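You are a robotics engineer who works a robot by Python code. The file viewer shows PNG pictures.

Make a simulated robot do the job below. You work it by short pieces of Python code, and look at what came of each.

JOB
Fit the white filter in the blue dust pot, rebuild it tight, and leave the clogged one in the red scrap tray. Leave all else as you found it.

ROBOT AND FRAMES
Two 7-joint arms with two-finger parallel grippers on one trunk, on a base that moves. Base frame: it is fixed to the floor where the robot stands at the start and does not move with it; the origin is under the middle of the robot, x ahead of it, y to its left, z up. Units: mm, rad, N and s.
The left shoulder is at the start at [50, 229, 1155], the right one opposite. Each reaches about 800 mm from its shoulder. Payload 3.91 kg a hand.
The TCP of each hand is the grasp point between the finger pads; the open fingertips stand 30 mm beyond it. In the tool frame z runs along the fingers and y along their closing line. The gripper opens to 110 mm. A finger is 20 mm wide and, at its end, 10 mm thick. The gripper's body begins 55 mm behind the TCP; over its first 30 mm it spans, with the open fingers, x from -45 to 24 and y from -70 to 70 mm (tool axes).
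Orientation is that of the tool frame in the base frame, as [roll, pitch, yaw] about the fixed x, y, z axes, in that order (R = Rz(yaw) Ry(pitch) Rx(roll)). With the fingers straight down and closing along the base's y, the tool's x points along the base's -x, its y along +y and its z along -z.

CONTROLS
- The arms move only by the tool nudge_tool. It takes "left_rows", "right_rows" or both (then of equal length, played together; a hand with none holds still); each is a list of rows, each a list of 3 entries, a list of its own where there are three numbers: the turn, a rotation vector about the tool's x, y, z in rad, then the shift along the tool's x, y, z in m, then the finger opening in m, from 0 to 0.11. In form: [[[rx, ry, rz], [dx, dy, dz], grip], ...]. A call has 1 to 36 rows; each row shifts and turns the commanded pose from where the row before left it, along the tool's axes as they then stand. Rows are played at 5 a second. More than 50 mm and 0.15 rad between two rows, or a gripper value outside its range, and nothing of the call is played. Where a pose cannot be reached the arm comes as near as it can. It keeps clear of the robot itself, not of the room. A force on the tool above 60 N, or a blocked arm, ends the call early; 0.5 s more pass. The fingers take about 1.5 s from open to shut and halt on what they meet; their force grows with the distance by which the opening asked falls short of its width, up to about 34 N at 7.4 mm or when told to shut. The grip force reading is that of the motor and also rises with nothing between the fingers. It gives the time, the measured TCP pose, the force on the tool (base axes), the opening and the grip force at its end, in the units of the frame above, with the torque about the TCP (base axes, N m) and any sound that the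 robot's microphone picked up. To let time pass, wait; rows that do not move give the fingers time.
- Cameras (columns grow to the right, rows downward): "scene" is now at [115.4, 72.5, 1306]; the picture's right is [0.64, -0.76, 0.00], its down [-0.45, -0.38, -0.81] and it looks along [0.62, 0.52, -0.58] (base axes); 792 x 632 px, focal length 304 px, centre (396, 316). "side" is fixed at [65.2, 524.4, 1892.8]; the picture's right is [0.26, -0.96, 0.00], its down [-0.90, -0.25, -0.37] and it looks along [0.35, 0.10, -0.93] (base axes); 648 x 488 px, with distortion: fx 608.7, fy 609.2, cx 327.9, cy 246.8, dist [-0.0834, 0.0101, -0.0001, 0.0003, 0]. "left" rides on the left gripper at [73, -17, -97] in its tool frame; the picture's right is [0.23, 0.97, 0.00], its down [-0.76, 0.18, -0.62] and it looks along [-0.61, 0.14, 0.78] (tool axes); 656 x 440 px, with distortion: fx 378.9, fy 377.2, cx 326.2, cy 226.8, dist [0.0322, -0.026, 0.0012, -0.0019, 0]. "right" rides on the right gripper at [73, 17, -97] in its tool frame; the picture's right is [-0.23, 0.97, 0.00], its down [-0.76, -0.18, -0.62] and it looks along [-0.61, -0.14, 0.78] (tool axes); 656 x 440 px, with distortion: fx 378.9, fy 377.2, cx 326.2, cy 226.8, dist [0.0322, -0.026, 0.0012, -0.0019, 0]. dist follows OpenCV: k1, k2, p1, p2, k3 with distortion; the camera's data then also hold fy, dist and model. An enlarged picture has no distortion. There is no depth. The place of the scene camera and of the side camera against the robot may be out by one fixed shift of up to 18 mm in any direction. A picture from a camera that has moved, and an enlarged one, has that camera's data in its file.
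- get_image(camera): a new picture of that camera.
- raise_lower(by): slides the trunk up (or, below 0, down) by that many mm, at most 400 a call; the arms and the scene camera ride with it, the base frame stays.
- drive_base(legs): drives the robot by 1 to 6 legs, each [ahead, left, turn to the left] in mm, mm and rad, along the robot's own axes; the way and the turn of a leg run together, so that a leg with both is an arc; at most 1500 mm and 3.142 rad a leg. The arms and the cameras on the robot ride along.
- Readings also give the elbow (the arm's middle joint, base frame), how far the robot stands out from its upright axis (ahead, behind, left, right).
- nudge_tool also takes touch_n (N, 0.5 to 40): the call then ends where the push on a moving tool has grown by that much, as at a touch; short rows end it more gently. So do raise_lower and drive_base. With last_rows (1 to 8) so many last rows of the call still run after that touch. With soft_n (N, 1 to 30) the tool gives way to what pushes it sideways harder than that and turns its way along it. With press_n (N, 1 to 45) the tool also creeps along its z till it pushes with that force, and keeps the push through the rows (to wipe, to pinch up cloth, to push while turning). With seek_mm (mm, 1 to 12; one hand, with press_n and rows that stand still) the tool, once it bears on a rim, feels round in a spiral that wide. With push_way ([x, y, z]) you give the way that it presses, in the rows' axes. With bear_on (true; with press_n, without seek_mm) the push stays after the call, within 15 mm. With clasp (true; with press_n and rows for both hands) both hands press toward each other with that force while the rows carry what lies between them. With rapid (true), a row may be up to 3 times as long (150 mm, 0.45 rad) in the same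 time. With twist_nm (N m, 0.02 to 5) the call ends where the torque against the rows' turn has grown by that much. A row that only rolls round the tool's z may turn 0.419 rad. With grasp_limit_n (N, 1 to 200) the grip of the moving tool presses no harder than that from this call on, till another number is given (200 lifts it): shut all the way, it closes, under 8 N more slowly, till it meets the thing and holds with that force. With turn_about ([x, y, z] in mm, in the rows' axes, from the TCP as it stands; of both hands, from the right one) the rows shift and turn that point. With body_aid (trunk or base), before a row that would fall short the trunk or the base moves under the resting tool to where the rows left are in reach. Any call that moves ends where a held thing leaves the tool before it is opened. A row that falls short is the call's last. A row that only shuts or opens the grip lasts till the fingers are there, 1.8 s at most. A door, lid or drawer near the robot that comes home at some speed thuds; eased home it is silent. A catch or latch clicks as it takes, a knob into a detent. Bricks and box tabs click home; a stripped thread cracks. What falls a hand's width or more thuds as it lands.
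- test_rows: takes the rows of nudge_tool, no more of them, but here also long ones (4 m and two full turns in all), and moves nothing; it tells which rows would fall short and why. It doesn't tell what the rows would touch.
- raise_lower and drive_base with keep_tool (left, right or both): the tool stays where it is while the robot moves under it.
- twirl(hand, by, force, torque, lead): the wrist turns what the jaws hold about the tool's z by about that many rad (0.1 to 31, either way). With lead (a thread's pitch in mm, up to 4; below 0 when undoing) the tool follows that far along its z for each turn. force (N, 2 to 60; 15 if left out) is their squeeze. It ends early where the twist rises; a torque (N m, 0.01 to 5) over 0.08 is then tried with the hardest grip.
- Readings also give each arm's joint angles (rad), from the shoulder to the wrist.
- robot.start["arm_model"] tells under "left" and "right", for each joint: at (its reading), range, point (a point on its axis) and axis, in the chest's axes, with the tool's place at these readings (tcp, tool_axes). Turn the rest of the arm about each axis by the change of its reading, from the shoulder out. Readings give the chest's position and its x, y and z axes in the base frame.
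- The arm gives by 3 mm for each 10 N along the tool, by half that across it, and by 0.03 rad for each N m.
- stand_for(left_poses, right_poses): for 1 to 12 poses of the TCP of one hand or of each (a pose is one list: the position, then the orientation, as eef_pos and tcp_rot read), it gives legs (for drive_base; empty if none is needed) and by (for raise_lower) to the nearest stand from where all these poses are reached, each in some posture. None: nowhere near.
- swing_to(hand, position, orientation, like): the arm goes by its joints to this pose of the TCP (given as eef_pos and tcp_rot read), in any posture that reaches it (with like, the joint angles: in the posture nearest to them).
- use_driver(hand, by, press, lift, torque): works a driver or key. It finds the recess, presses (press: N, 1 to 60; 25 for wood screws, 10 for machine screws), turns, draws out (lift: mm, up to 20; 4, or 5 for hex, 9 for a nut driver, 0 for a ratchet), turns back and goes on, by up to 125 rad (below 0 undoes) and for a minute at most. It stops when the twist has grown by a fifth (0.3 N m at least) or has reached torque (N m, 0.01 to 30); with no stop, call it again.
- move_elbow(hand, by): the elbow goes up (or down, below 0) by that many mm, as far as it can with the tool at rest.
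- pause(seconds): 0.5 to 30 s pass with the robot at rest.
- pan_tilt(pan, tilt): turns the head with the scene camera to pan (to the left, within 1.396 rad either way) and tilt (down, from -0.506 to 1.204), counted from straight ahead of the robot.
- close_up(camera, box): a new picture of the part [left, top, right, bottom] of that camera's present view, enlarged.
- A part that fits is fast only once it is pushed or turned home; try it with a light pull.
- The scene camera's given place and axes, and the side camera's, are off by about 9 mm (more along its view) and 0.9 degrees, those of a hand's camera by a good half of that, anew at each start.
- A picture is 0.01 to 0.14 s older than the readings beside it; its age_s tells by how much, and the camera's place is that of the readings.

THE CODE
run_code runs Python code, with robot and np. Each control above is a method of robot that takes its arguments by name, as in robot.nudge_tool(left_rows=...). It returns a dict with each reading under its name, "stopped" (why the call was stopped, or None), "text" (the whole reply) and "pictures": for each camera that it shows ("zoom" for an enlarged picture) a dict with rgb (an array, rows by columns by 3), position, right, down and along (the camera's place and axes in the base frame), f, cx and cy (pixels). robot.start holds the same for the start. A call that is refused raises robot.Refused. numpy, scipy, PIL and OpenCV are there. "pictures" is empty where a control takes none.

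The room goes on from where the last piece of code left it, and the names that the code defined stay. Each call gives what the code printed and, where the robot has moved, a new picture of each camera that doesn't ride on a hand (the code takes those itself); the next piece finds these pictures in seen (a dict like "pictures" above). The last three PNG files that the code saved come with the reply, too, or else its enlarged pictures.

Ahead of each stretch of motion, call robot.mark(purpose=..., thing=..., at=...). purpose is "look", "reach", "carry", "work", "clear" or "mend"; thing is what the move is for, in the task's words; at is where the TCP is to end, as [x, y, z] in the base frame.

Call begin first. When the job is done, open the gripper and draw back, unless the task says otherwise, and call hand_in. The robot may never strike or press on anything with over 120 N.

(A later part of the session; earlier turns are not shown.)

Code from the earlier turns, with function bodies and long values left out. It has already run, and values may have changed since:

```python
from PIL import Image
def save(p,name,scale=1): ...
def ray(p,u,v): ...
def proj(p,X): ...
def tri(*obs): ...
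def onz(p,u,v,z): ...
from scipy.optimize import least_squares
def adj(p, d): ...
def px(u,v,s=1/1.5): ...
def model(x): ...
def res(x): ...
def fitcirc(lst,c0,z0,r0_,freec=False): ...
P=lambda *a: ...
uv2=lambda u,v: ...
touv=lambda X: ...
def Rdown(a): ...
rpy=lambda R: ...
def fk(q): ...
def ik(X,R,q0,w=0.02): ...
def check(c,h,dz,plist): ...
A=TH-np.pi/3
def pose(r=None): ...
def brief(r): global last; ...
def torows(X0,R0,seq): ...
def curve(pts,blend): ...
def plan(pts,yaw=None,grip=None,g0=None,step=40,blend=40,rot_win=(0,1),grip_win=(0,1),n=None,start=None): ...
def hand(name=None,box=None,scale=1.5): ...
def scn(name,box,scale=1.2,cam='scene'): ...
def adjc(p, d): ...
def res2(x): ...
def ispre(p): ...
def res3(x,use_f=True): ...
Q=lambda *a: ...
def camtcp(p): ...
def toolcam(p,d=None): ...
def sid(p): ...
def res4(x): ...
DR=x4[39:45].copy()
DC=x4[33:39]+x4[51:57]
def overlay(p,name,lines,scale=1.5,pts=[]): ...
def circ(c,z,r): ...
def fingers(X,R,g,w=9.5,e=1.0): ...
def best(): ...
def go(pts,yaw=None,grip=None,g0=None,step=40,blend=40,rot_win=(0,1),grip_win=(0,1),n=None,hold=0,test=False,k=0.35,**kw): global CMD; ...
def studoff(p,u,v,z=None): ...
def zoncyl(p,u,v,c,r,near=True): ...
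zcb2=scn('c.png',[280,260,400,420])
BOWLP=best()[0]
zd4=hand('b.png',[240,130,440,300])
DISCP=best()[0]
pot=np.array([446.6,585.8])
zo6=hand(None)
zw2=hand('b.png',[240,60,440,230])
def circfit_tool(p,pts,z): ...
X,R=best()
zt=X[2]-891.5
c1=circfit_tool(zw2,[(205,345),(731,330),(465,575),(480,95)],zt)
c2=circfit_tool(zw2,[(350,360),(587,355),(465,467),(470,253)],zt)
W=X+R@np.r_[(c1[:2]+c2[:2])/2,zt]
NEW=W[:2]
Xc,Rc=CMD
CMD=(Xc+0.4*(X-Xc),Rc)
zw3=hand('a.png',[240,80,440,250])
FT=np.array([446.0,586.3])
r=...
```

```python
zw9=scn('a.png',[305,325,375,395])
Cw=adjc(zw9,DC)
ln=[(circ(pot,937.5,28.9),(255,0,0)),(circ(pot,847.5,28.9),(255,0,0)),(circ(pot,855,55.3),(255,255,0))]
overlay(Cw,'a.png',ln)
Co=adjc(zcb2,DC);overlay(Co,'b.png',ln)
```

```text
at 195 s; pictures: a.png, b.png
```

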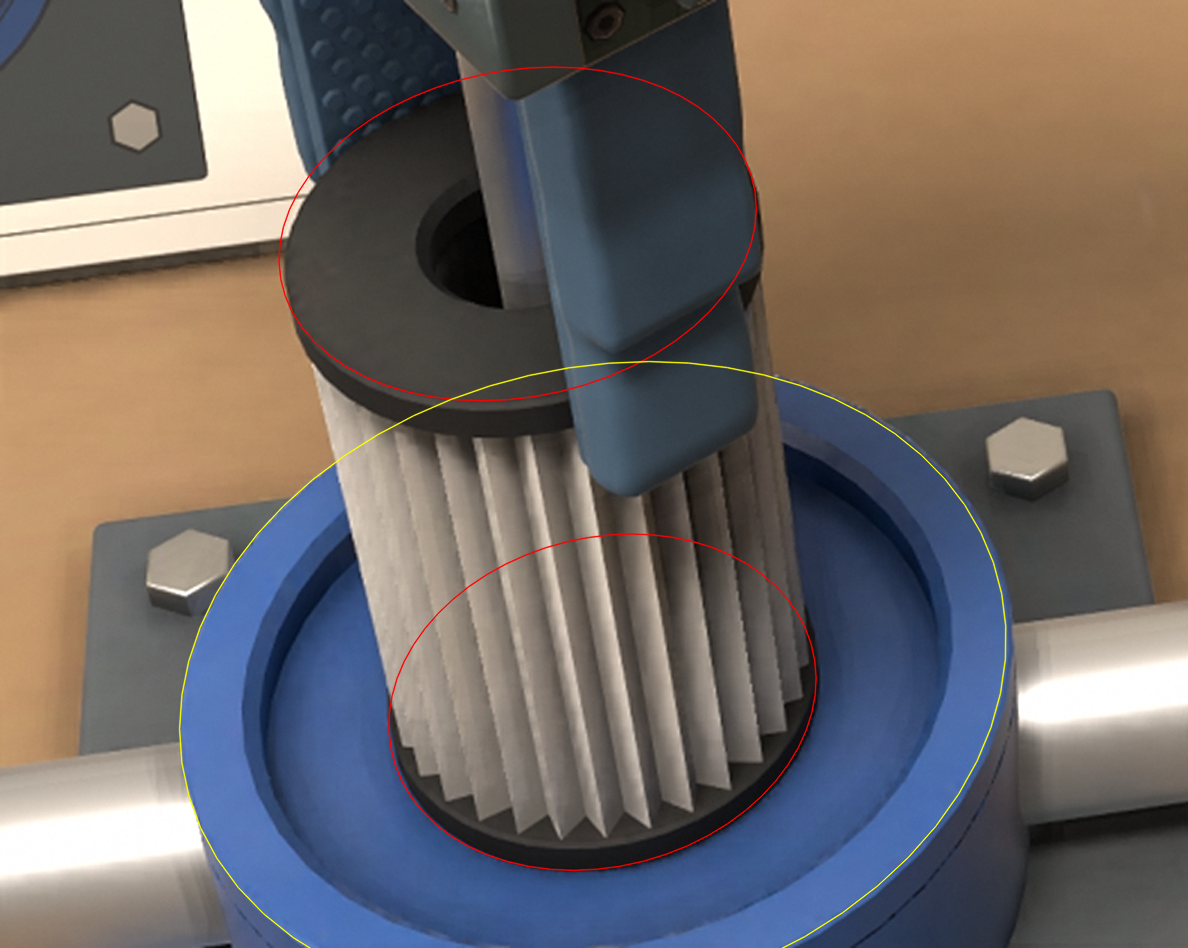

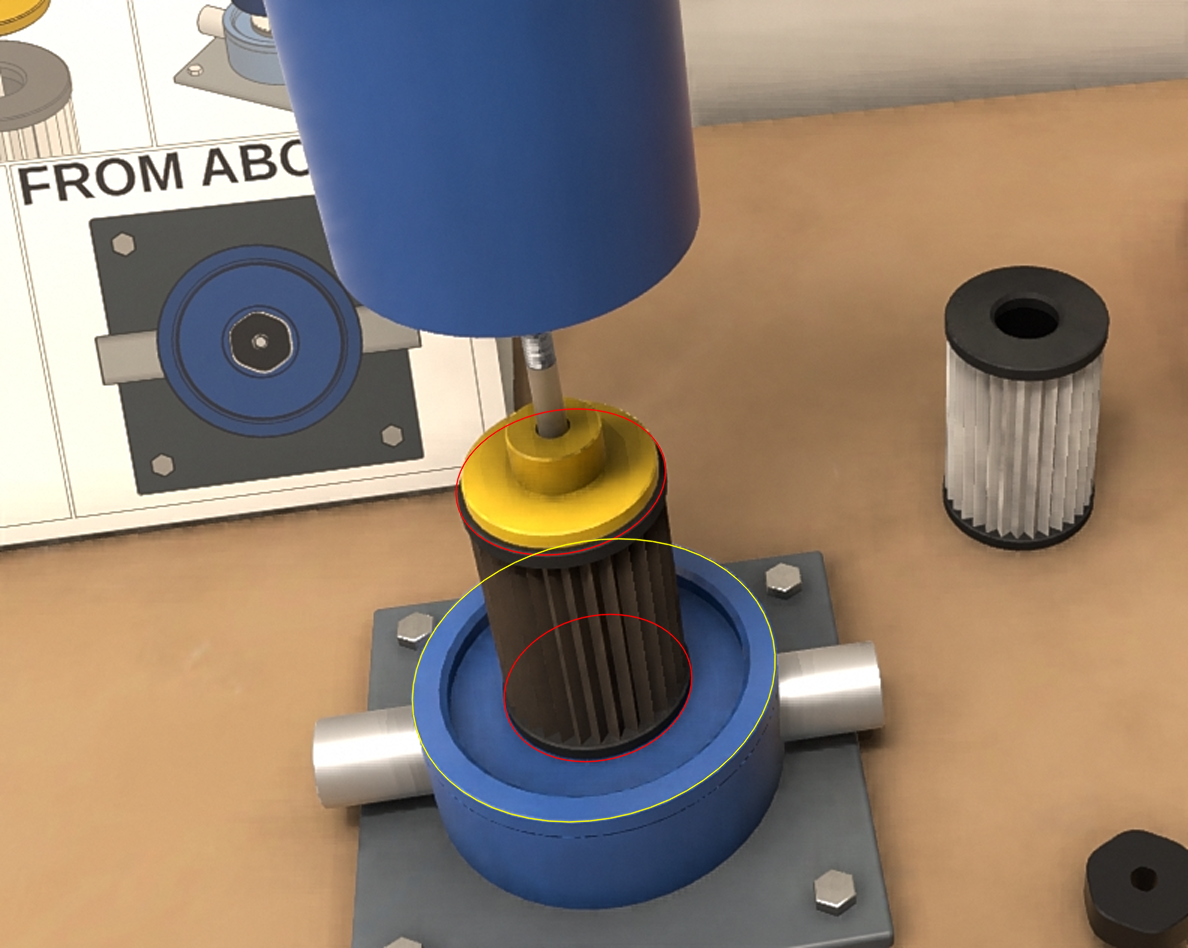

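```python
robot.mark(purpose='clear',thing='white filter',at=[*map(float,FT),955])
brief(robot.nudge_tool(right_rows=[[[0,0,0],[0,0,0],0.070]]))
robot.mark(purpose='reach',thing='yellow disc',at=[*map(float,DISCP)])
Dp=DISCP[:2]+(Rdown(A)@[1.0,0,0])[:2]
go([[*FT,1072],[*Dp,1045],[*Dp,866]],yaw=A,grip=42,g0=70,blend=[30,110],grip_win=(.4,.8),test=True)
zd8=hand('a.png',[240,80,440,250]);scn('b.png',[295,295,385,405])
```

```text
t 195.4 stop: None | pos [444.7 587.1 952.6] yaw -0.655 tilt [0.0019, -0.0007] F [0.9, 0.0, 0.6] M [-0.03, -0.01, 0.0] gap 69.5 gf 0.1 q [1.686, 0.571, -1.772, 1.698, -1.494, 1.424, -0.661] chest z 1159.9
   >> right joints allow a turn about the tool's z of: [3.665, -2.269]
t 199.0 stop: None | pos [498.1 348.5 863.7] yaw -0.66 tilt [0.0016, 0.002] F [0.5, 0.0, -0.2] M [0.02, 0.01, 0.0] gap 42.0 gf 0.1 q [1.55, 1.339, -1.923, 2.094, -1.768, 1.253, -0.981] chest z 1161.2
   >> right joints allow a turn about the tool's z of: [4.014, -1.92]
   best [499.63 347.75 864.77] [0.0004, 0.0027] err [ 0.08  1.13 -1.23]
at 199 s; pictures: scene, side, a.png, b.png
```

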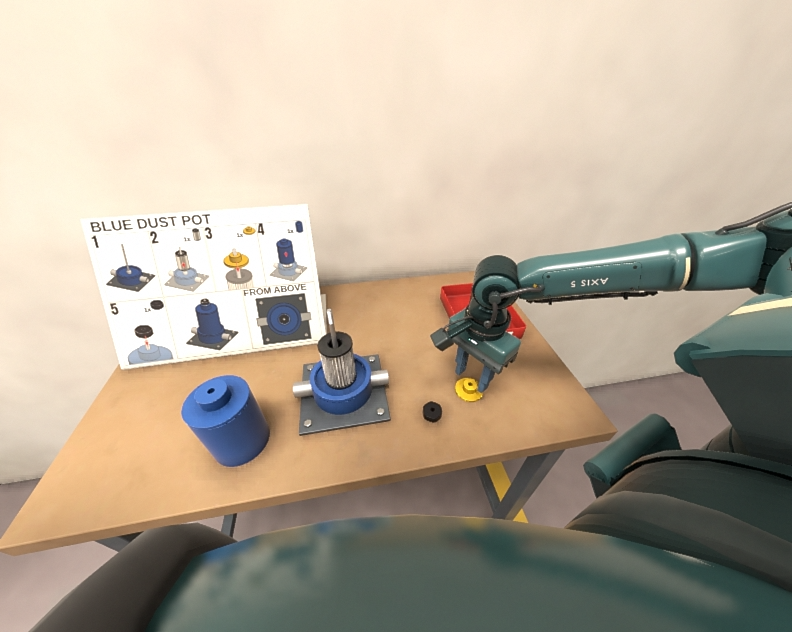

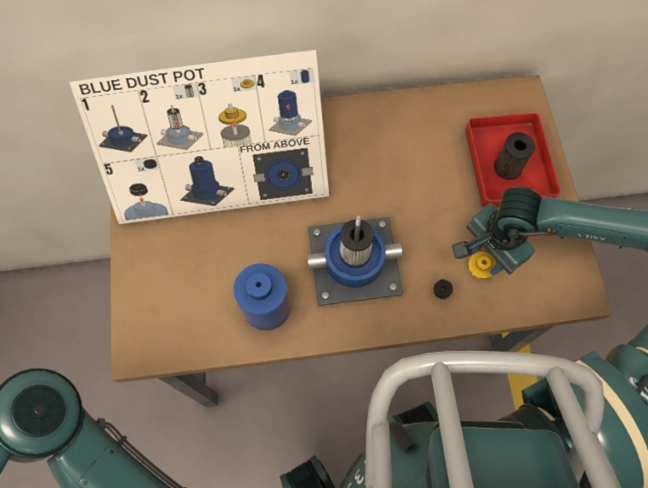

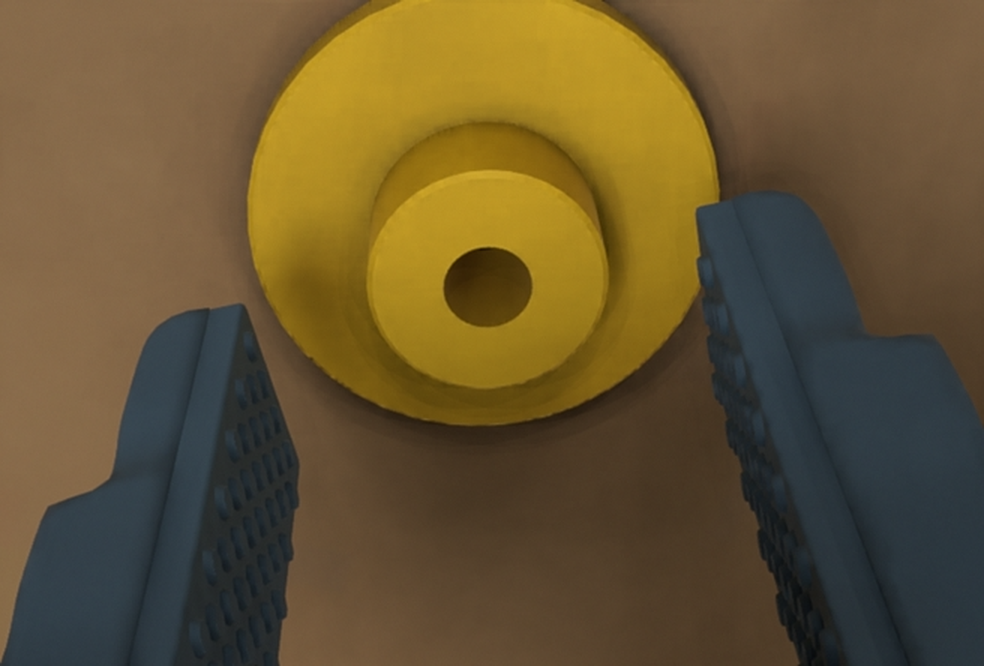

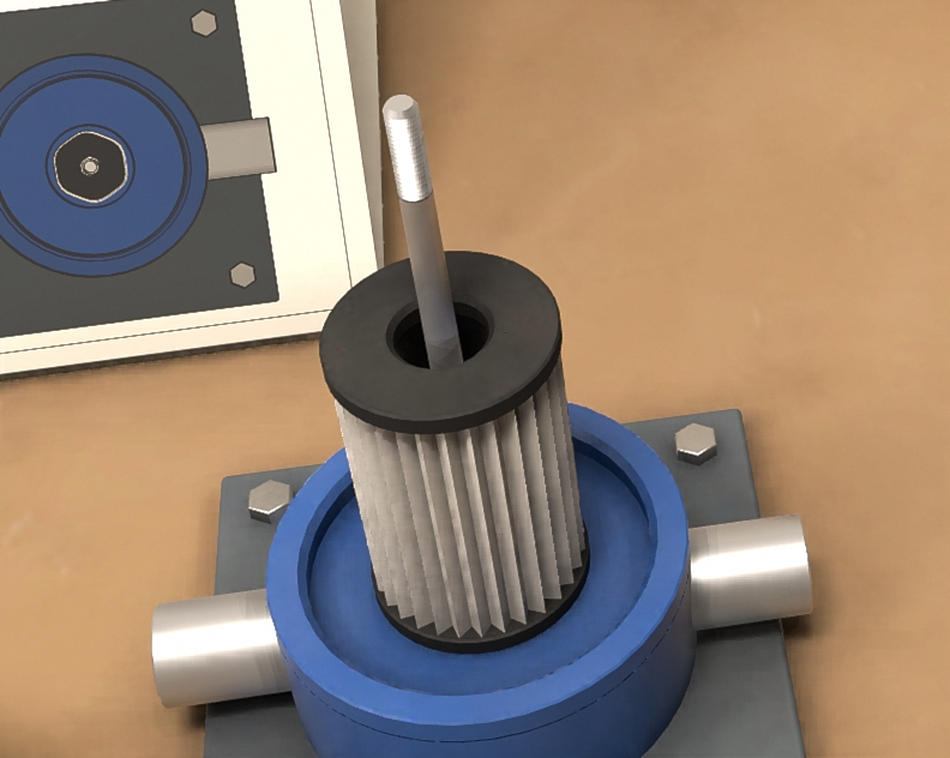

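```python
X,R=best();Y=onz(toolcam(zd8),*px(488,287),X[2]-820.8);W=X+R@Y;print(Y,W)
Xc,Rc=CMD;CMD=(Xc+0.3*(X-Xc),Rc)
go([[*W[:2],839.5]],yaw=A,grip=36,g0=42,step=9)
robot.mark(purpose='carry',thing='yellow disc',at=[*map(float,pot),975])
r=brief(robot.nudge_tool(right_rows=[[[0,0,0],[0,0,0],0.0]],grasp_limit_n=22));DG2=best()[0];print(DG2)
if 23<r['right_finger_gap']<28:
    go([[*W[:2],1068],[*pot,1076],[*pot,1053]],yaw=A,grip=0,blend=[115,22],step=38,test=True)
    zd9=hand('a.png',[240,80,440,250]);zd10=hand('b.png');zd11=scn('c.png',[295,270,365,340])
```

```text
[-1.34  0.47 43.97] [501.   347.42 820.8 ]
t 200.7 stop: None | pos [499.8 346.1 838.7] yaw -0.66 tilt [0.001, 0.0013] F [-0.5, 1.2, -1.1] M [0.0, -0.03, 0.01] gap 36.6 gf 0.1 q [1.494, 1.311, -1.943, 2.049, -1.806, 1.187, -0.979] chest z 1161.2
   >> right joints allow a turn about the tool's z of: [4.014, -1.92]
   best [501.22 347.08 838.93] [0.0003, 0.0016] err [ 0.22 -0.33 -0.57]
t 201.7 stop: None | pos [499.7 346.2 838.7] yaw -0.66 tilt [0.001, 0.0013] F [-0.3, 0.2, 0.1] M [0.0, 0.01, -0.01] gap 25.1 gf 20.3 q [1.494, 1.311, -1.943, 2.051, -1.806, 1.187, -0.979] chest z 1161.2
   >> right joints allow a turn about the tool's z of: [4.014, -1.92]
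[501.21 347.13 838.92]
t 205.1 stop: None | pos [ 446.2  586.2 1052.1] yaw -0.66 tilt [0.001, 0.0013] F [-0.6, 0.3, -0.4] M [0.03, -0.01, 0.01] gap 24.7 gf 19.8 q [1.852, 0.574, -1.682, 1.663, -1.332, 1.59, -0.688] chest z 1158.2
   >> right joints allow a turn about the tool's z of: [4.014, -2.269]
   best [ 445.69  584.39 1052.66] [-0.001, 0.0013] err [-0.91 -1.41 -0.34]
at 205 s; pictures: scene, side, a.png, b.png, c.png
```

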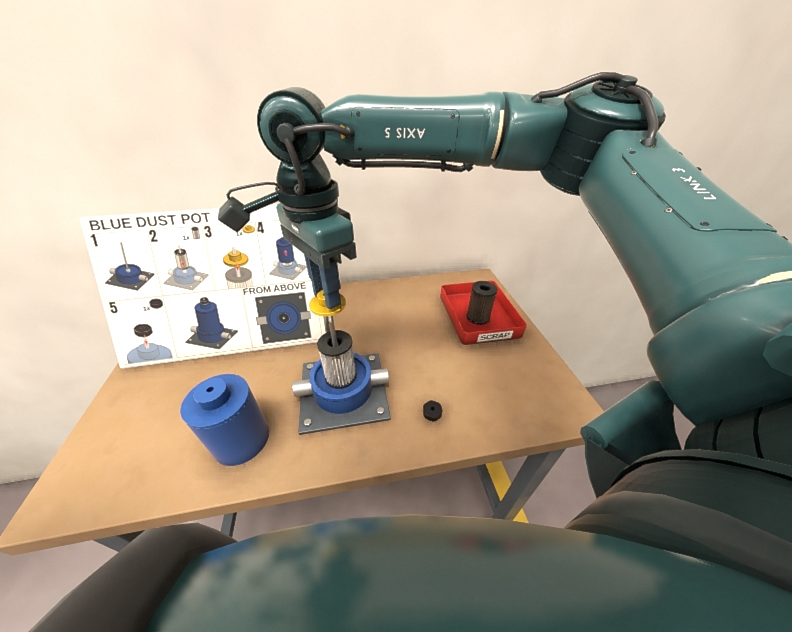

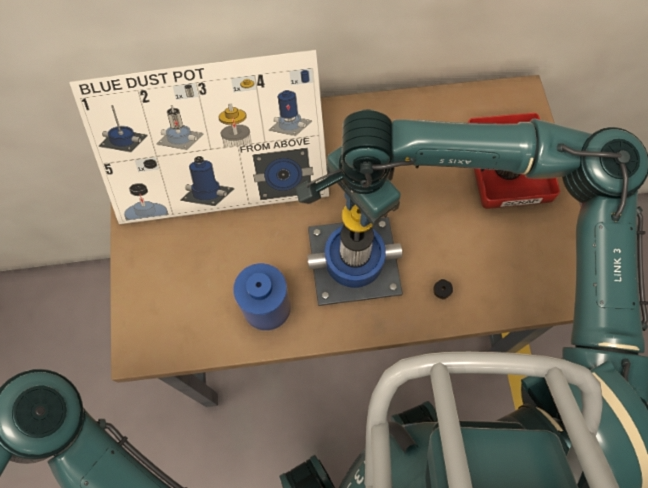

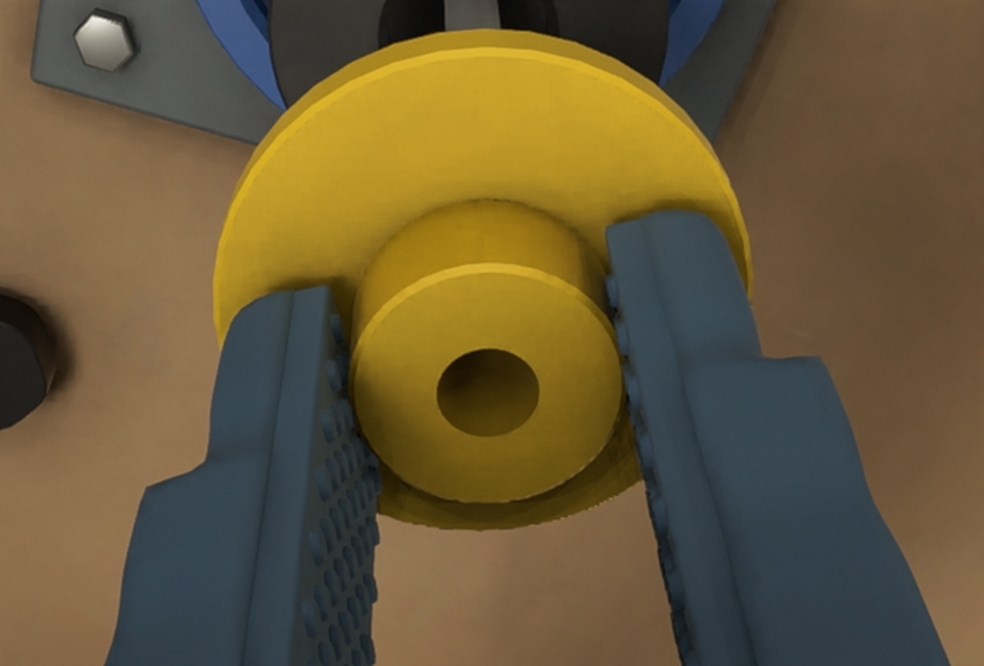

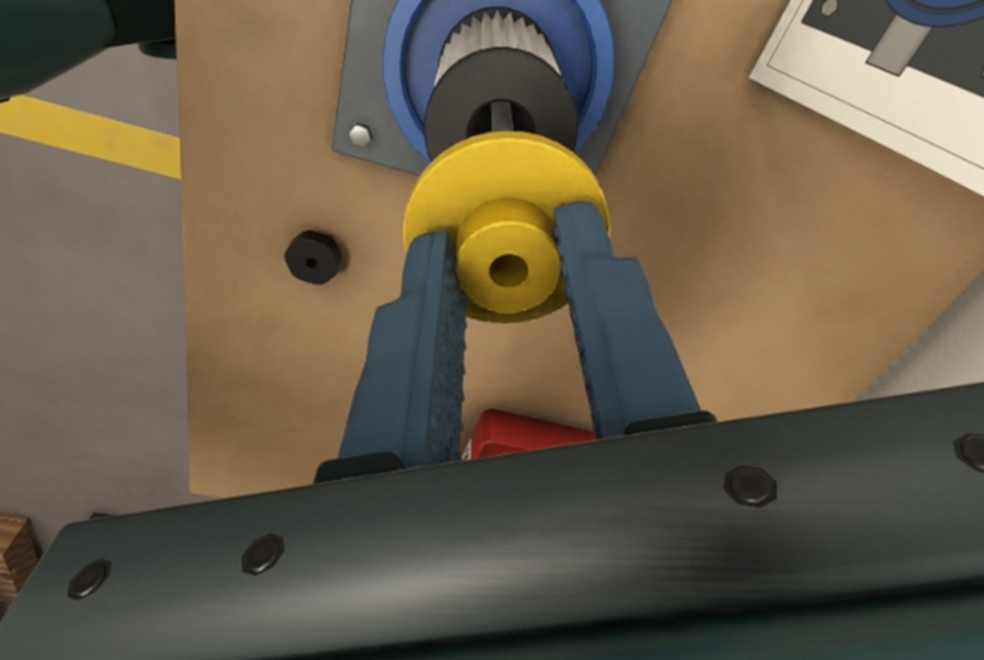

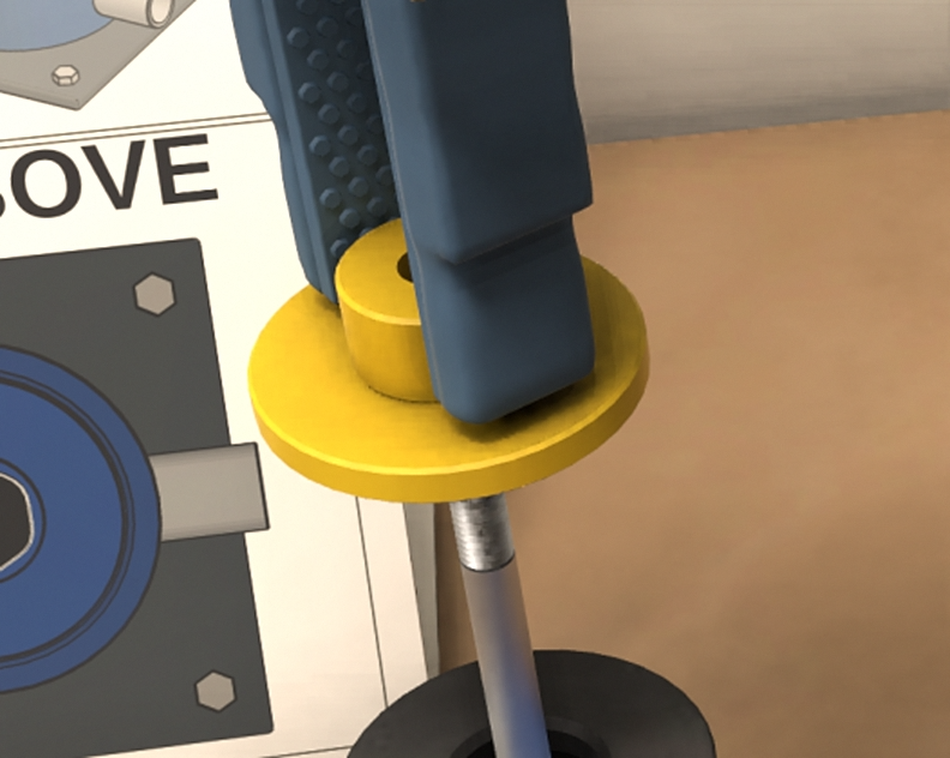

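```python
X,R=best()
Yd=onz(toolcam(zd9),*px(488,392),18.1);print('disc hole in tool',Yd,X+R@Yd)
print('before',onz(toolcam(zd4),*px(489,206),17.3))
def lateral(p,pairs,c):
    # signed horizontal offset of vertical planes through pixel rays from point c (+ = picture right)
    out=[]
    for u,v in pairs:
        o,d=ray(p,u,v);h=d[:2]/np.linalg.norm(d[:2]);nrm=np.array([h[1],-h[0]]);out.append((o[:2]-c)@nrm)
    return np.array(out),nrm
C=adjc(zd11,DC)
a,nrm=lateral(C,Q((248,372),(650,345)),pot);b,_=lateral(C,Q((458,565),(514,558)),pot);b2,_=lateral(C,Q((484,720),(541,712)),pot)
print('scene: disc',a,a.mean(),'stud',b,b.mean(),b2.mean(),'dir',nrm)
Hh=adjc(zd9,DR)
a2,n2=lateral(Hh,P((444,10),(499,10)),(X+R@Yd)[:2]);a3,_=lateral(Hh,P((437,392),(539,392)),(X+R@Yd)[:2]);print('hand: stud',a2,a2.mean(),'hole',a3.mean(),n2)
M=np.array([nrm,n2]);off=np.linalg.solve(M,[b.mean()-a.mean(),a2.mean()-a3.mean()]);print('stud - disc',off, 'by pot',pot-(X+R@Yd)[:2], np.linalg.cond(M))
```

```text
disc hole in tool [ 1.79  0.19 18.1 ] [ 444.38  585.66 1034.56]
before [ 1.29  0.14 17.3 ]
scene: disc [-26.5   27.25] 0.377260123879255 stud [-3.98  4.  ] 0.008534099895158187 -0.16699525086470812 dir [ 0.4  -0.92]
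hand: stud [ 3.37 -4.67] -0.6494228218441367 hole 0.5690200886948533 [-0.67 -0.74]
stud - disc [0.93 0.8 ] by pot [2.22 0.14] 1.5567631609756394
at 205 s; pictures: none, as the robot has not moved
```

```python
tgt=X[:2]+np.array([1.3,0.7]);Xc,Rc=CMD;print(Xc,X,tgt)
CMD=(Xc+0.5*(X-Xc),Rc)
r=go([[*tgt,1046.5]],yaw=A,grip=0,n=3,touch_n=3)
zd12=hand('a.png',[280,60,400,160]);zd13=scn('c.png',[305,285,355,335])
```

```text
[ 446.28  585.31 1052.88] [ 445.69  584.39 1052.66] [446.99 585.09]
t 206.1 stop: None | pos [ 447.6  584.6 1046.2] yaw -0.66 tilt [0.001, 0.0013] F [0.0, -0.1, -0.3] M [0.01, 0.02, 0.01] gap 24.7 gf 19.6 q [1.843, 0.576, -1.688, 1.665, -1.34, 1.581, -0.689] chest z 1158.2
   >> right joints allow a turn about the tool's z of: [4.014, -2.269]
   best [ 447.55  583.94 1046.33] [-0.001, 0.0022] err [ 0.56 -1.15 -0.17]
at 206 s; pictures: scene, side, a.png, c.png
```

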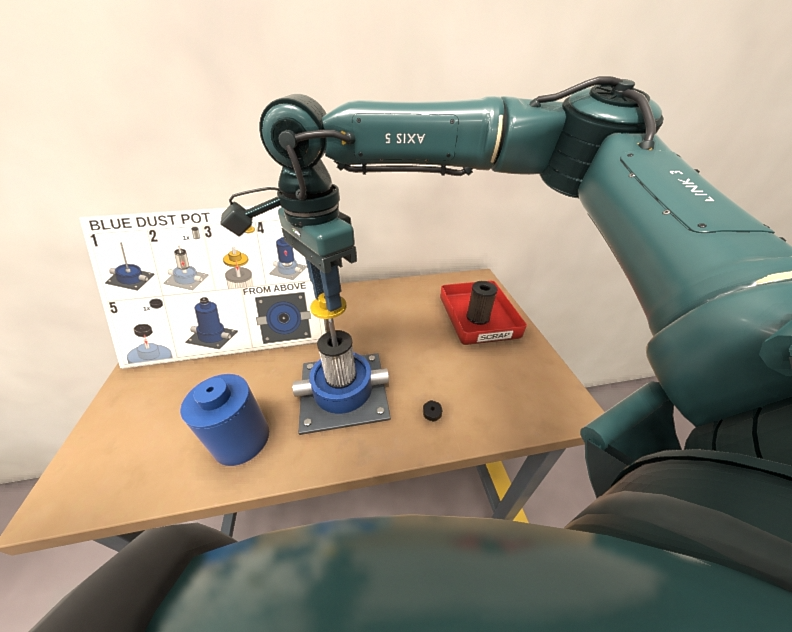

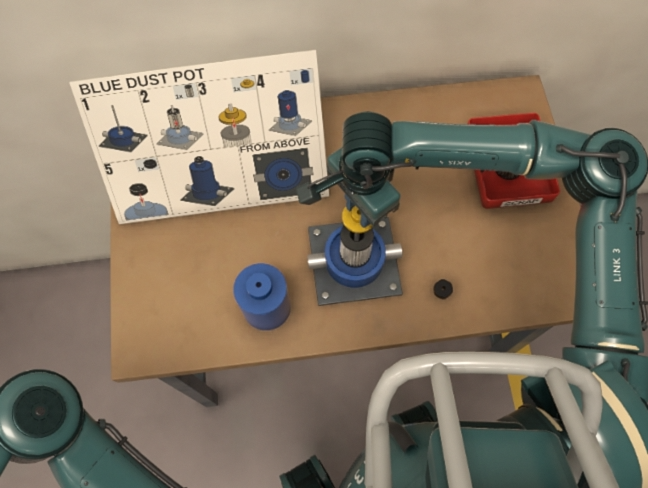

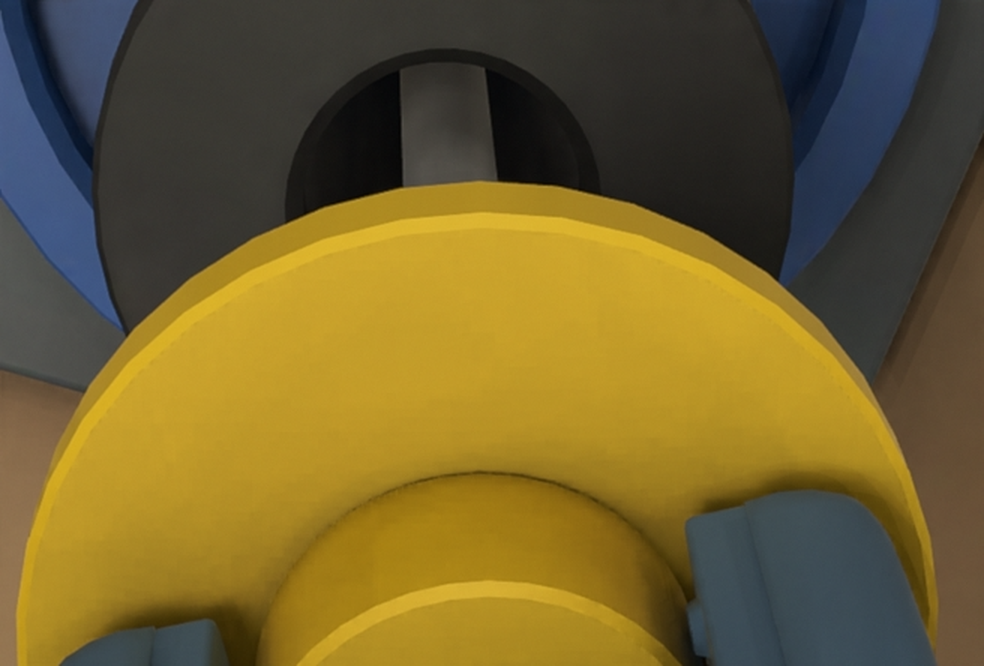

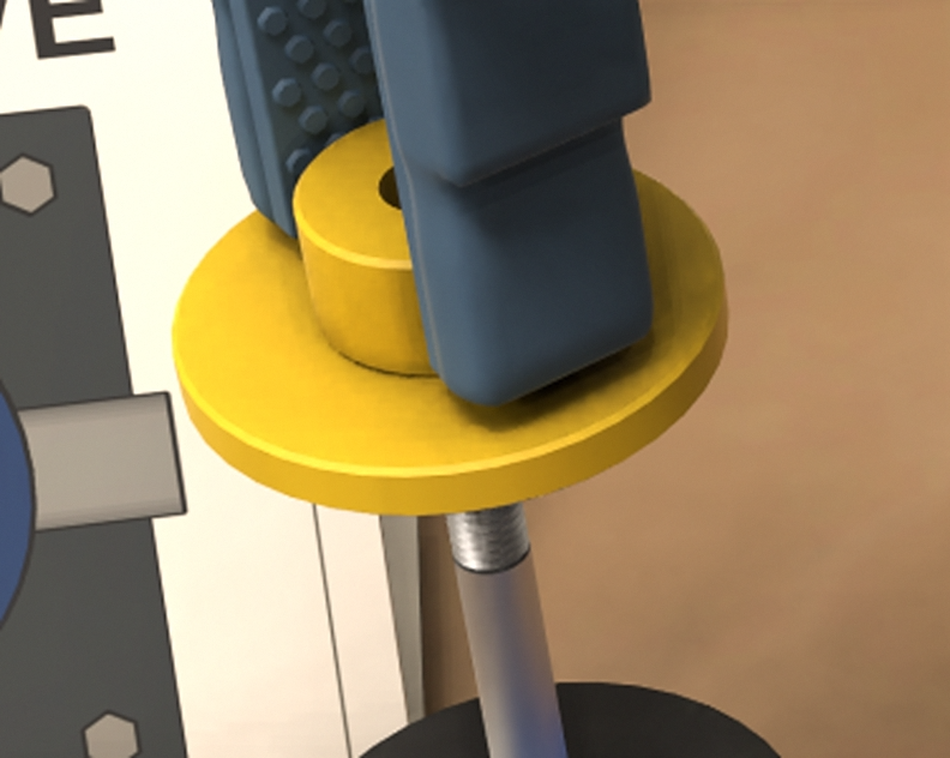

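```python
X,R=best();dc=(X+R@Yd)[:2]
C=adjc(zd13,DC)
a,nrm=lateral(C,Q((172,340),(728,305)),pot);b,_=lateral(C,Q((454,560),(532,551)),pot)
Hh=adjc(zd12,DR);a2,n2=lateral(Hh,P((402,175),(496,170)),dc);a3,_=lateral(Hh,P((17,640),(938,590)),dc)
print(a.mean(),b.mean(),a2.mean(),a3.mean())
off=np.linalg.solve(np.array([nrm,n2]),[b.mean()-a.mean(),a2.mean()-a3.mean()]);print('stud - disc',off,'by pot',np.array([446.3,586.1])-dc)
```

```text
0.7024873380970966 0.38541705402530235 -0.2778240713251676 0.2569060593732413
stud - disc [0.28 0.47] by pot [0.06 0.87]
at 206 s; pictures: none, as the robot has not moved
```

```python
tgt=X[:2]+np.array([0.2,0.7]);Xc,Rc=CMD;CMD=(Xc+0.6*(X-Xc),Rc)
robot.mark(purpose='carry',thing='yellow disc onto the white filter',at=[*map(float,tgt),974.5])
r=go([[*tgt,1044],[*tgt,970]],yaw=A,grip=0,step=4,blend=1,touch_n=4)
zd14=hand('a.png',[240,130,440,300]);zd15=scn('c.png',[305,295,375,365])
```

```text
t 209.7 stop: stopped in row 16 (right hand): the force on the tool changed by as much as was asked; the commanded pose now lies on the row's line, as far along as the tool got | pos [449.1 586.2 997. ] yaw -0.66 tilt [0.001, 0.0013] F [0.0, -0.2, 0.2] M [0.01, 0.01, -0.02] gap 24.7 gf 19.6 q [1.758, 0.579, -1.726, 1.688, -1.421, 1.501, -0.675] chest z 1158.1
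   >> right joints allow a turn about the tool's z of: [3.665, -2.269]
   >> stopped in row 16 (right hand): the force on the tool changed by as much as was asked; the commanded pose now lies on the row's line, as far along as the tool got
   best [448.54 586.23 996.62] [-0.0007, 0.001] err [ 0.79  1.59 26.62]
at 210 s; pictures: scene, side, a.png, c.png
```

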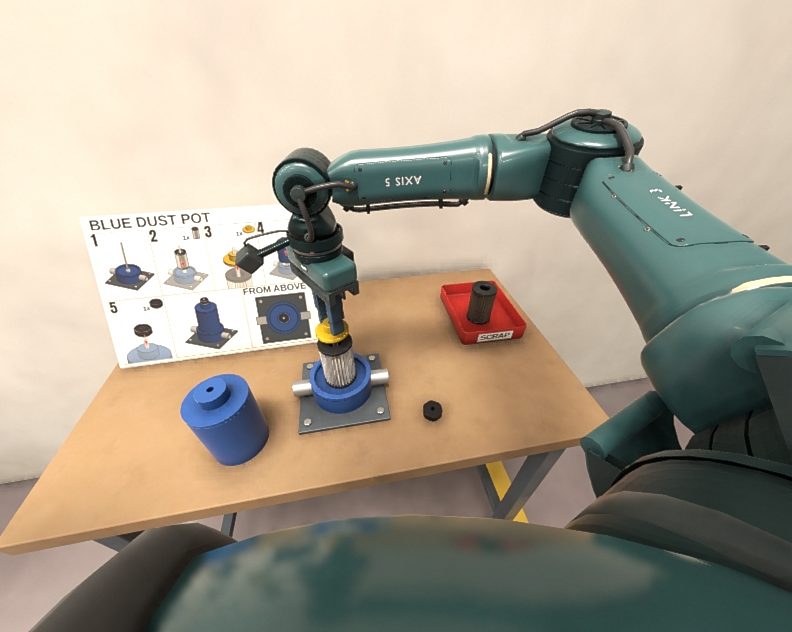

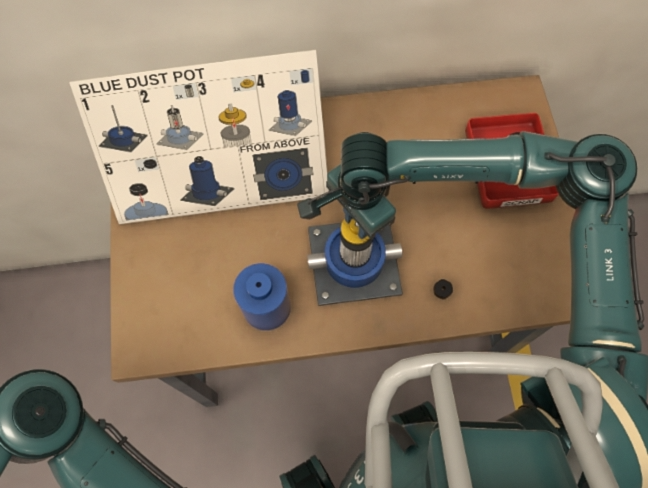

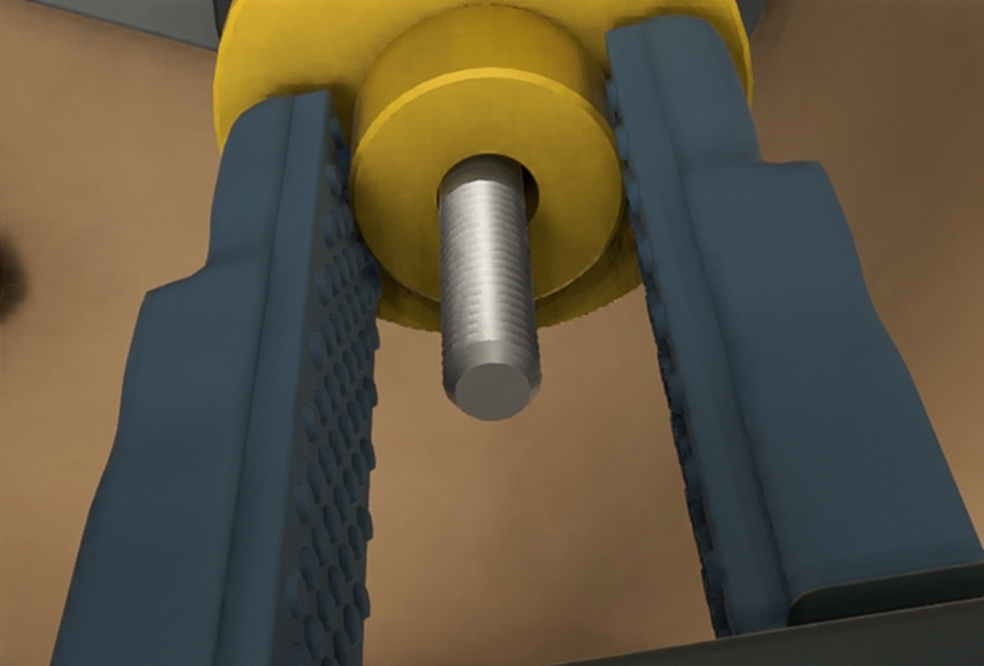

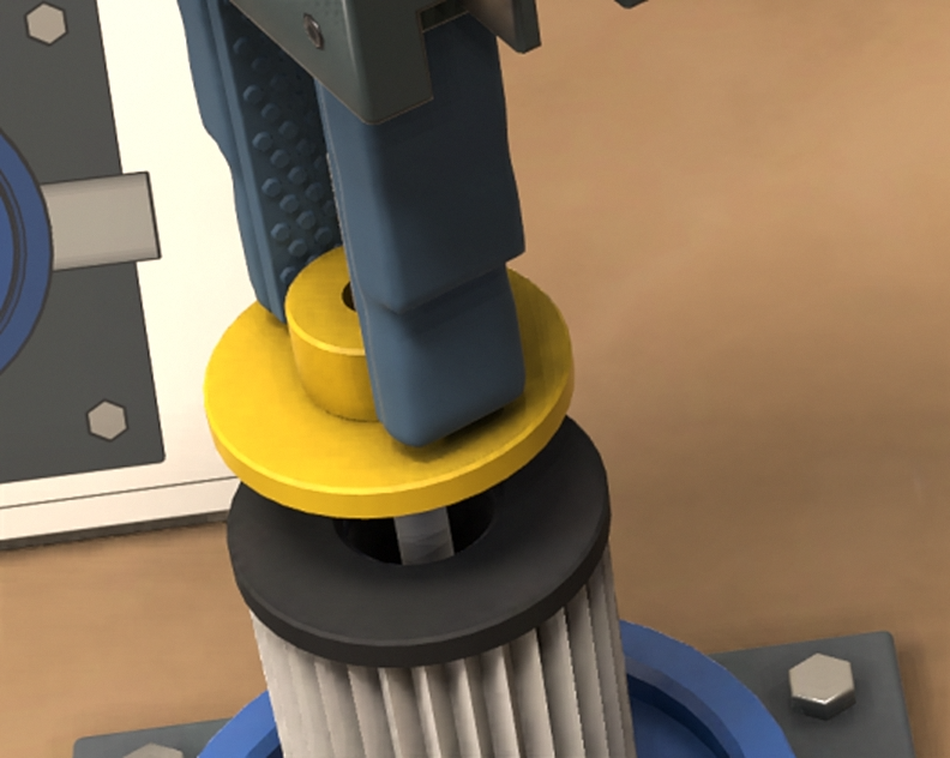

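```python
X,R=best();tgt=(X+R@[0,-0.9,0])[:2]
r=go([[*tgt,992],[*tgt,971]],yaw=A,grip=0,step=3.5,blend=2,touch_n=7)
zd14=hand('a.png',[240,130,440,300]);zd15=scn('c.png',[305,295,375,365])
```

```text
t 212.5 stop: stopped in row 10 (right hand): the force on the tool changed by as much as was asked; the commanded pose now lies on the row's line, as far along as the tool got | pos [445.9 585.9 974.5] yaw -0.65 tilt [-0.0004, -0.0005] F [-0.5, 0.9, 0.0] M [0.01, -0.01, 0.0] gap 24.7 gf 19.4 q [1.719, 0.578, -1.745, 1.691, -1.457, 1.466, -0.679] chest z 1158.1
   >> right joints allow a turn about the tool's z of: [3.665, -2.269]
   >> stopped in row 10 (right hand): the force on the tool changed by as much as was asked; the commanded pose now lies on the row's line, as far along as the tool got
   best [447.75 585.97 973.93] [-0.0011, -0.0014] err [-0.24  0.45  2.93]
at 212 s; pictures: scene, side, a.png, c.png
```

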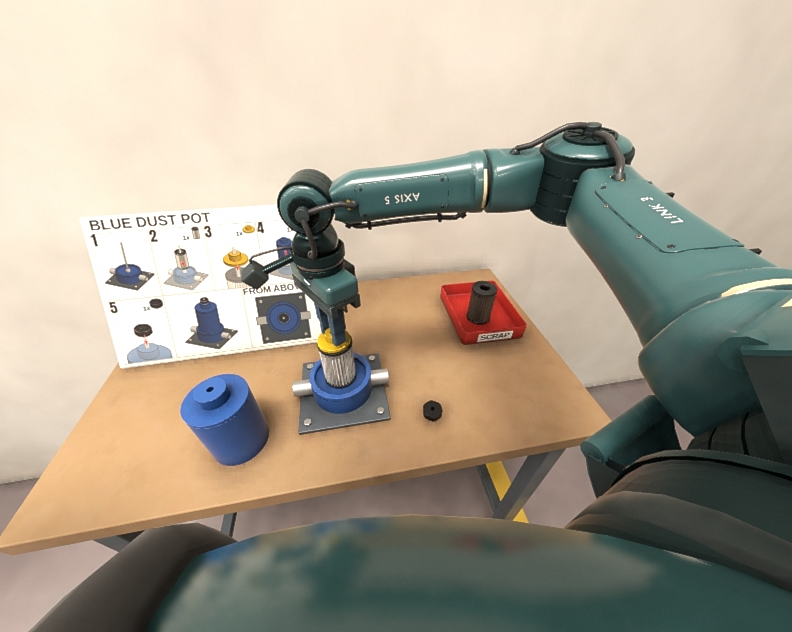

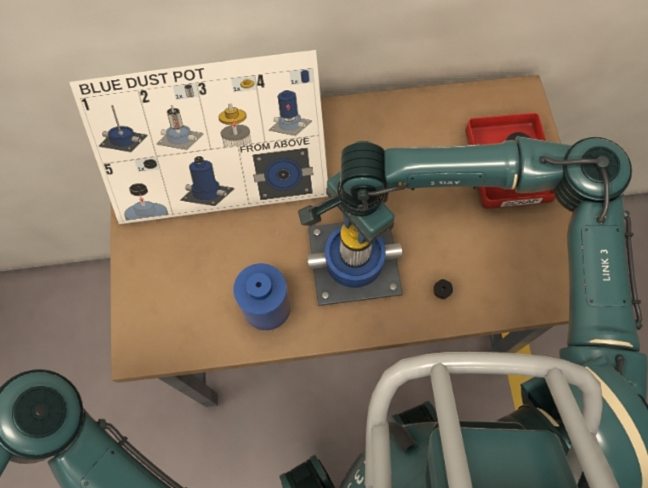

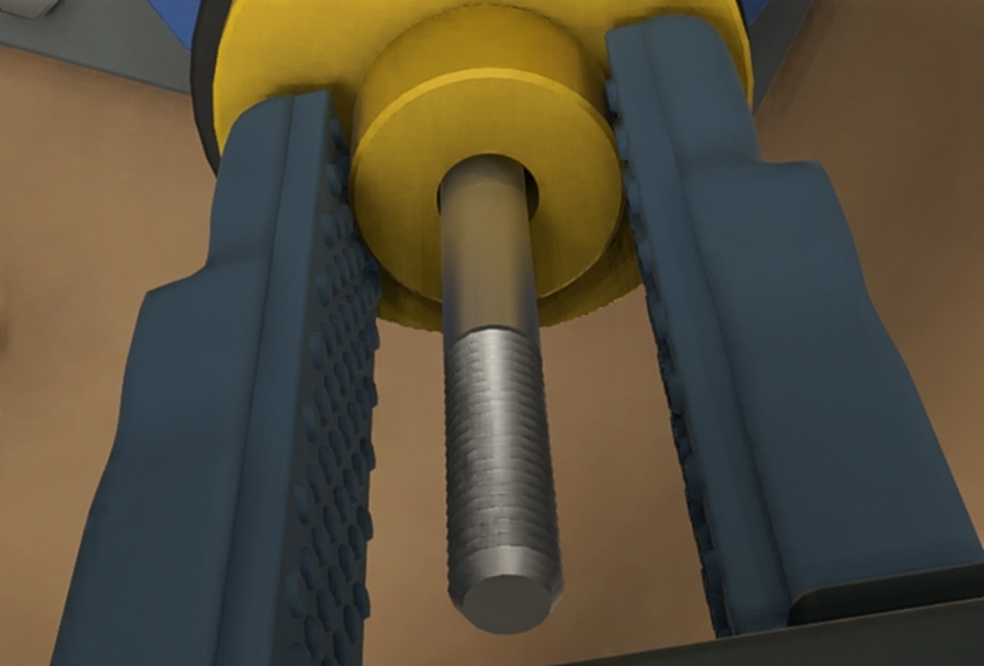

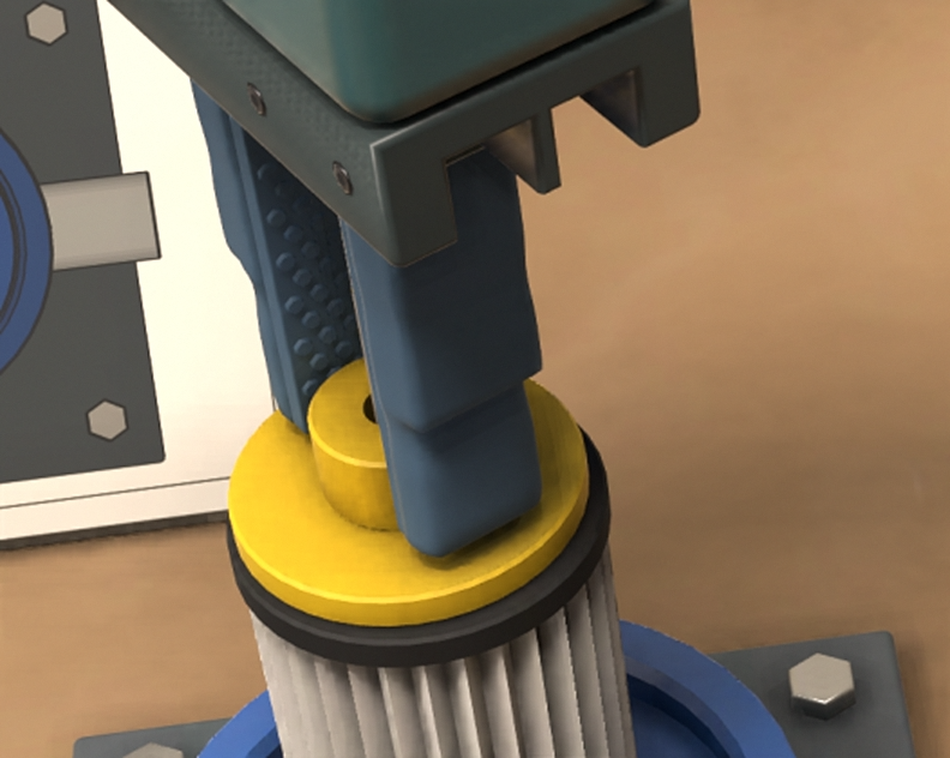

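```python
robot.mark(purpose='clear',thing='yellow disc',at=[*map(float,CMD[0])])
brief(robot.nudge_tool(right_rows=[[[0,0,0],[0,0,0],0.040]]))
Bp=BOWLP[:2]+(Rdown(A)@[0.4,0.8,0])[:2];c_=CMD[0][:2]
robot.mark(purpose='reach',thing='blue bowl of the dust pot',at=[*map(float,Bp),952.7])
go([[*c_,1070],[*Bp,1062],[*Bp,980]],yaw=A,grip=58,g0=40,blend=[28,70],grip_win=(.2,.7),step=36,test=True)
zb7=hand('a.png',[240,100,440,270]);zd16=scn('c.png',[295,295,385,405])
```

```text
t 213.1 stop: None | pos [445.9 585.9 974.5] yaw -0.65 tilt [-0.0004, -0.0005] F [0.0, 0.0, -0.3] M [-0.02, 0.02, 0.01] gap 40.2 gf 0.0 q [1.719, 0.578, -1.745, 1.691, -1.457, 1.466, -0.679] chest z 1158.1
   >> right joints allow a turn about the tool's z of: [3.665, -2.269]
t 215.8 stop: None | pos [316.3 723.3 978.9] yaw -0.661 tilt [0.0076, -0.0001] F [0.3, -0.2, 0.4] M [-0.02, 0.05, 0.02] gap 58.0 gf 0.1 q [1.714, 0.021, -1.719, 1.325, -1.401, 1.468, -0.485] chest z 1154.5
   >> right joints allow a turn about the tool's z of: [3.84, -2.443]
   best [315.69 723.08 979.75] [0.0067, 0.0022] err [-0.5   1.19 -0.25]
at 216 s; pictures: scene, side, a.png, c.png
```

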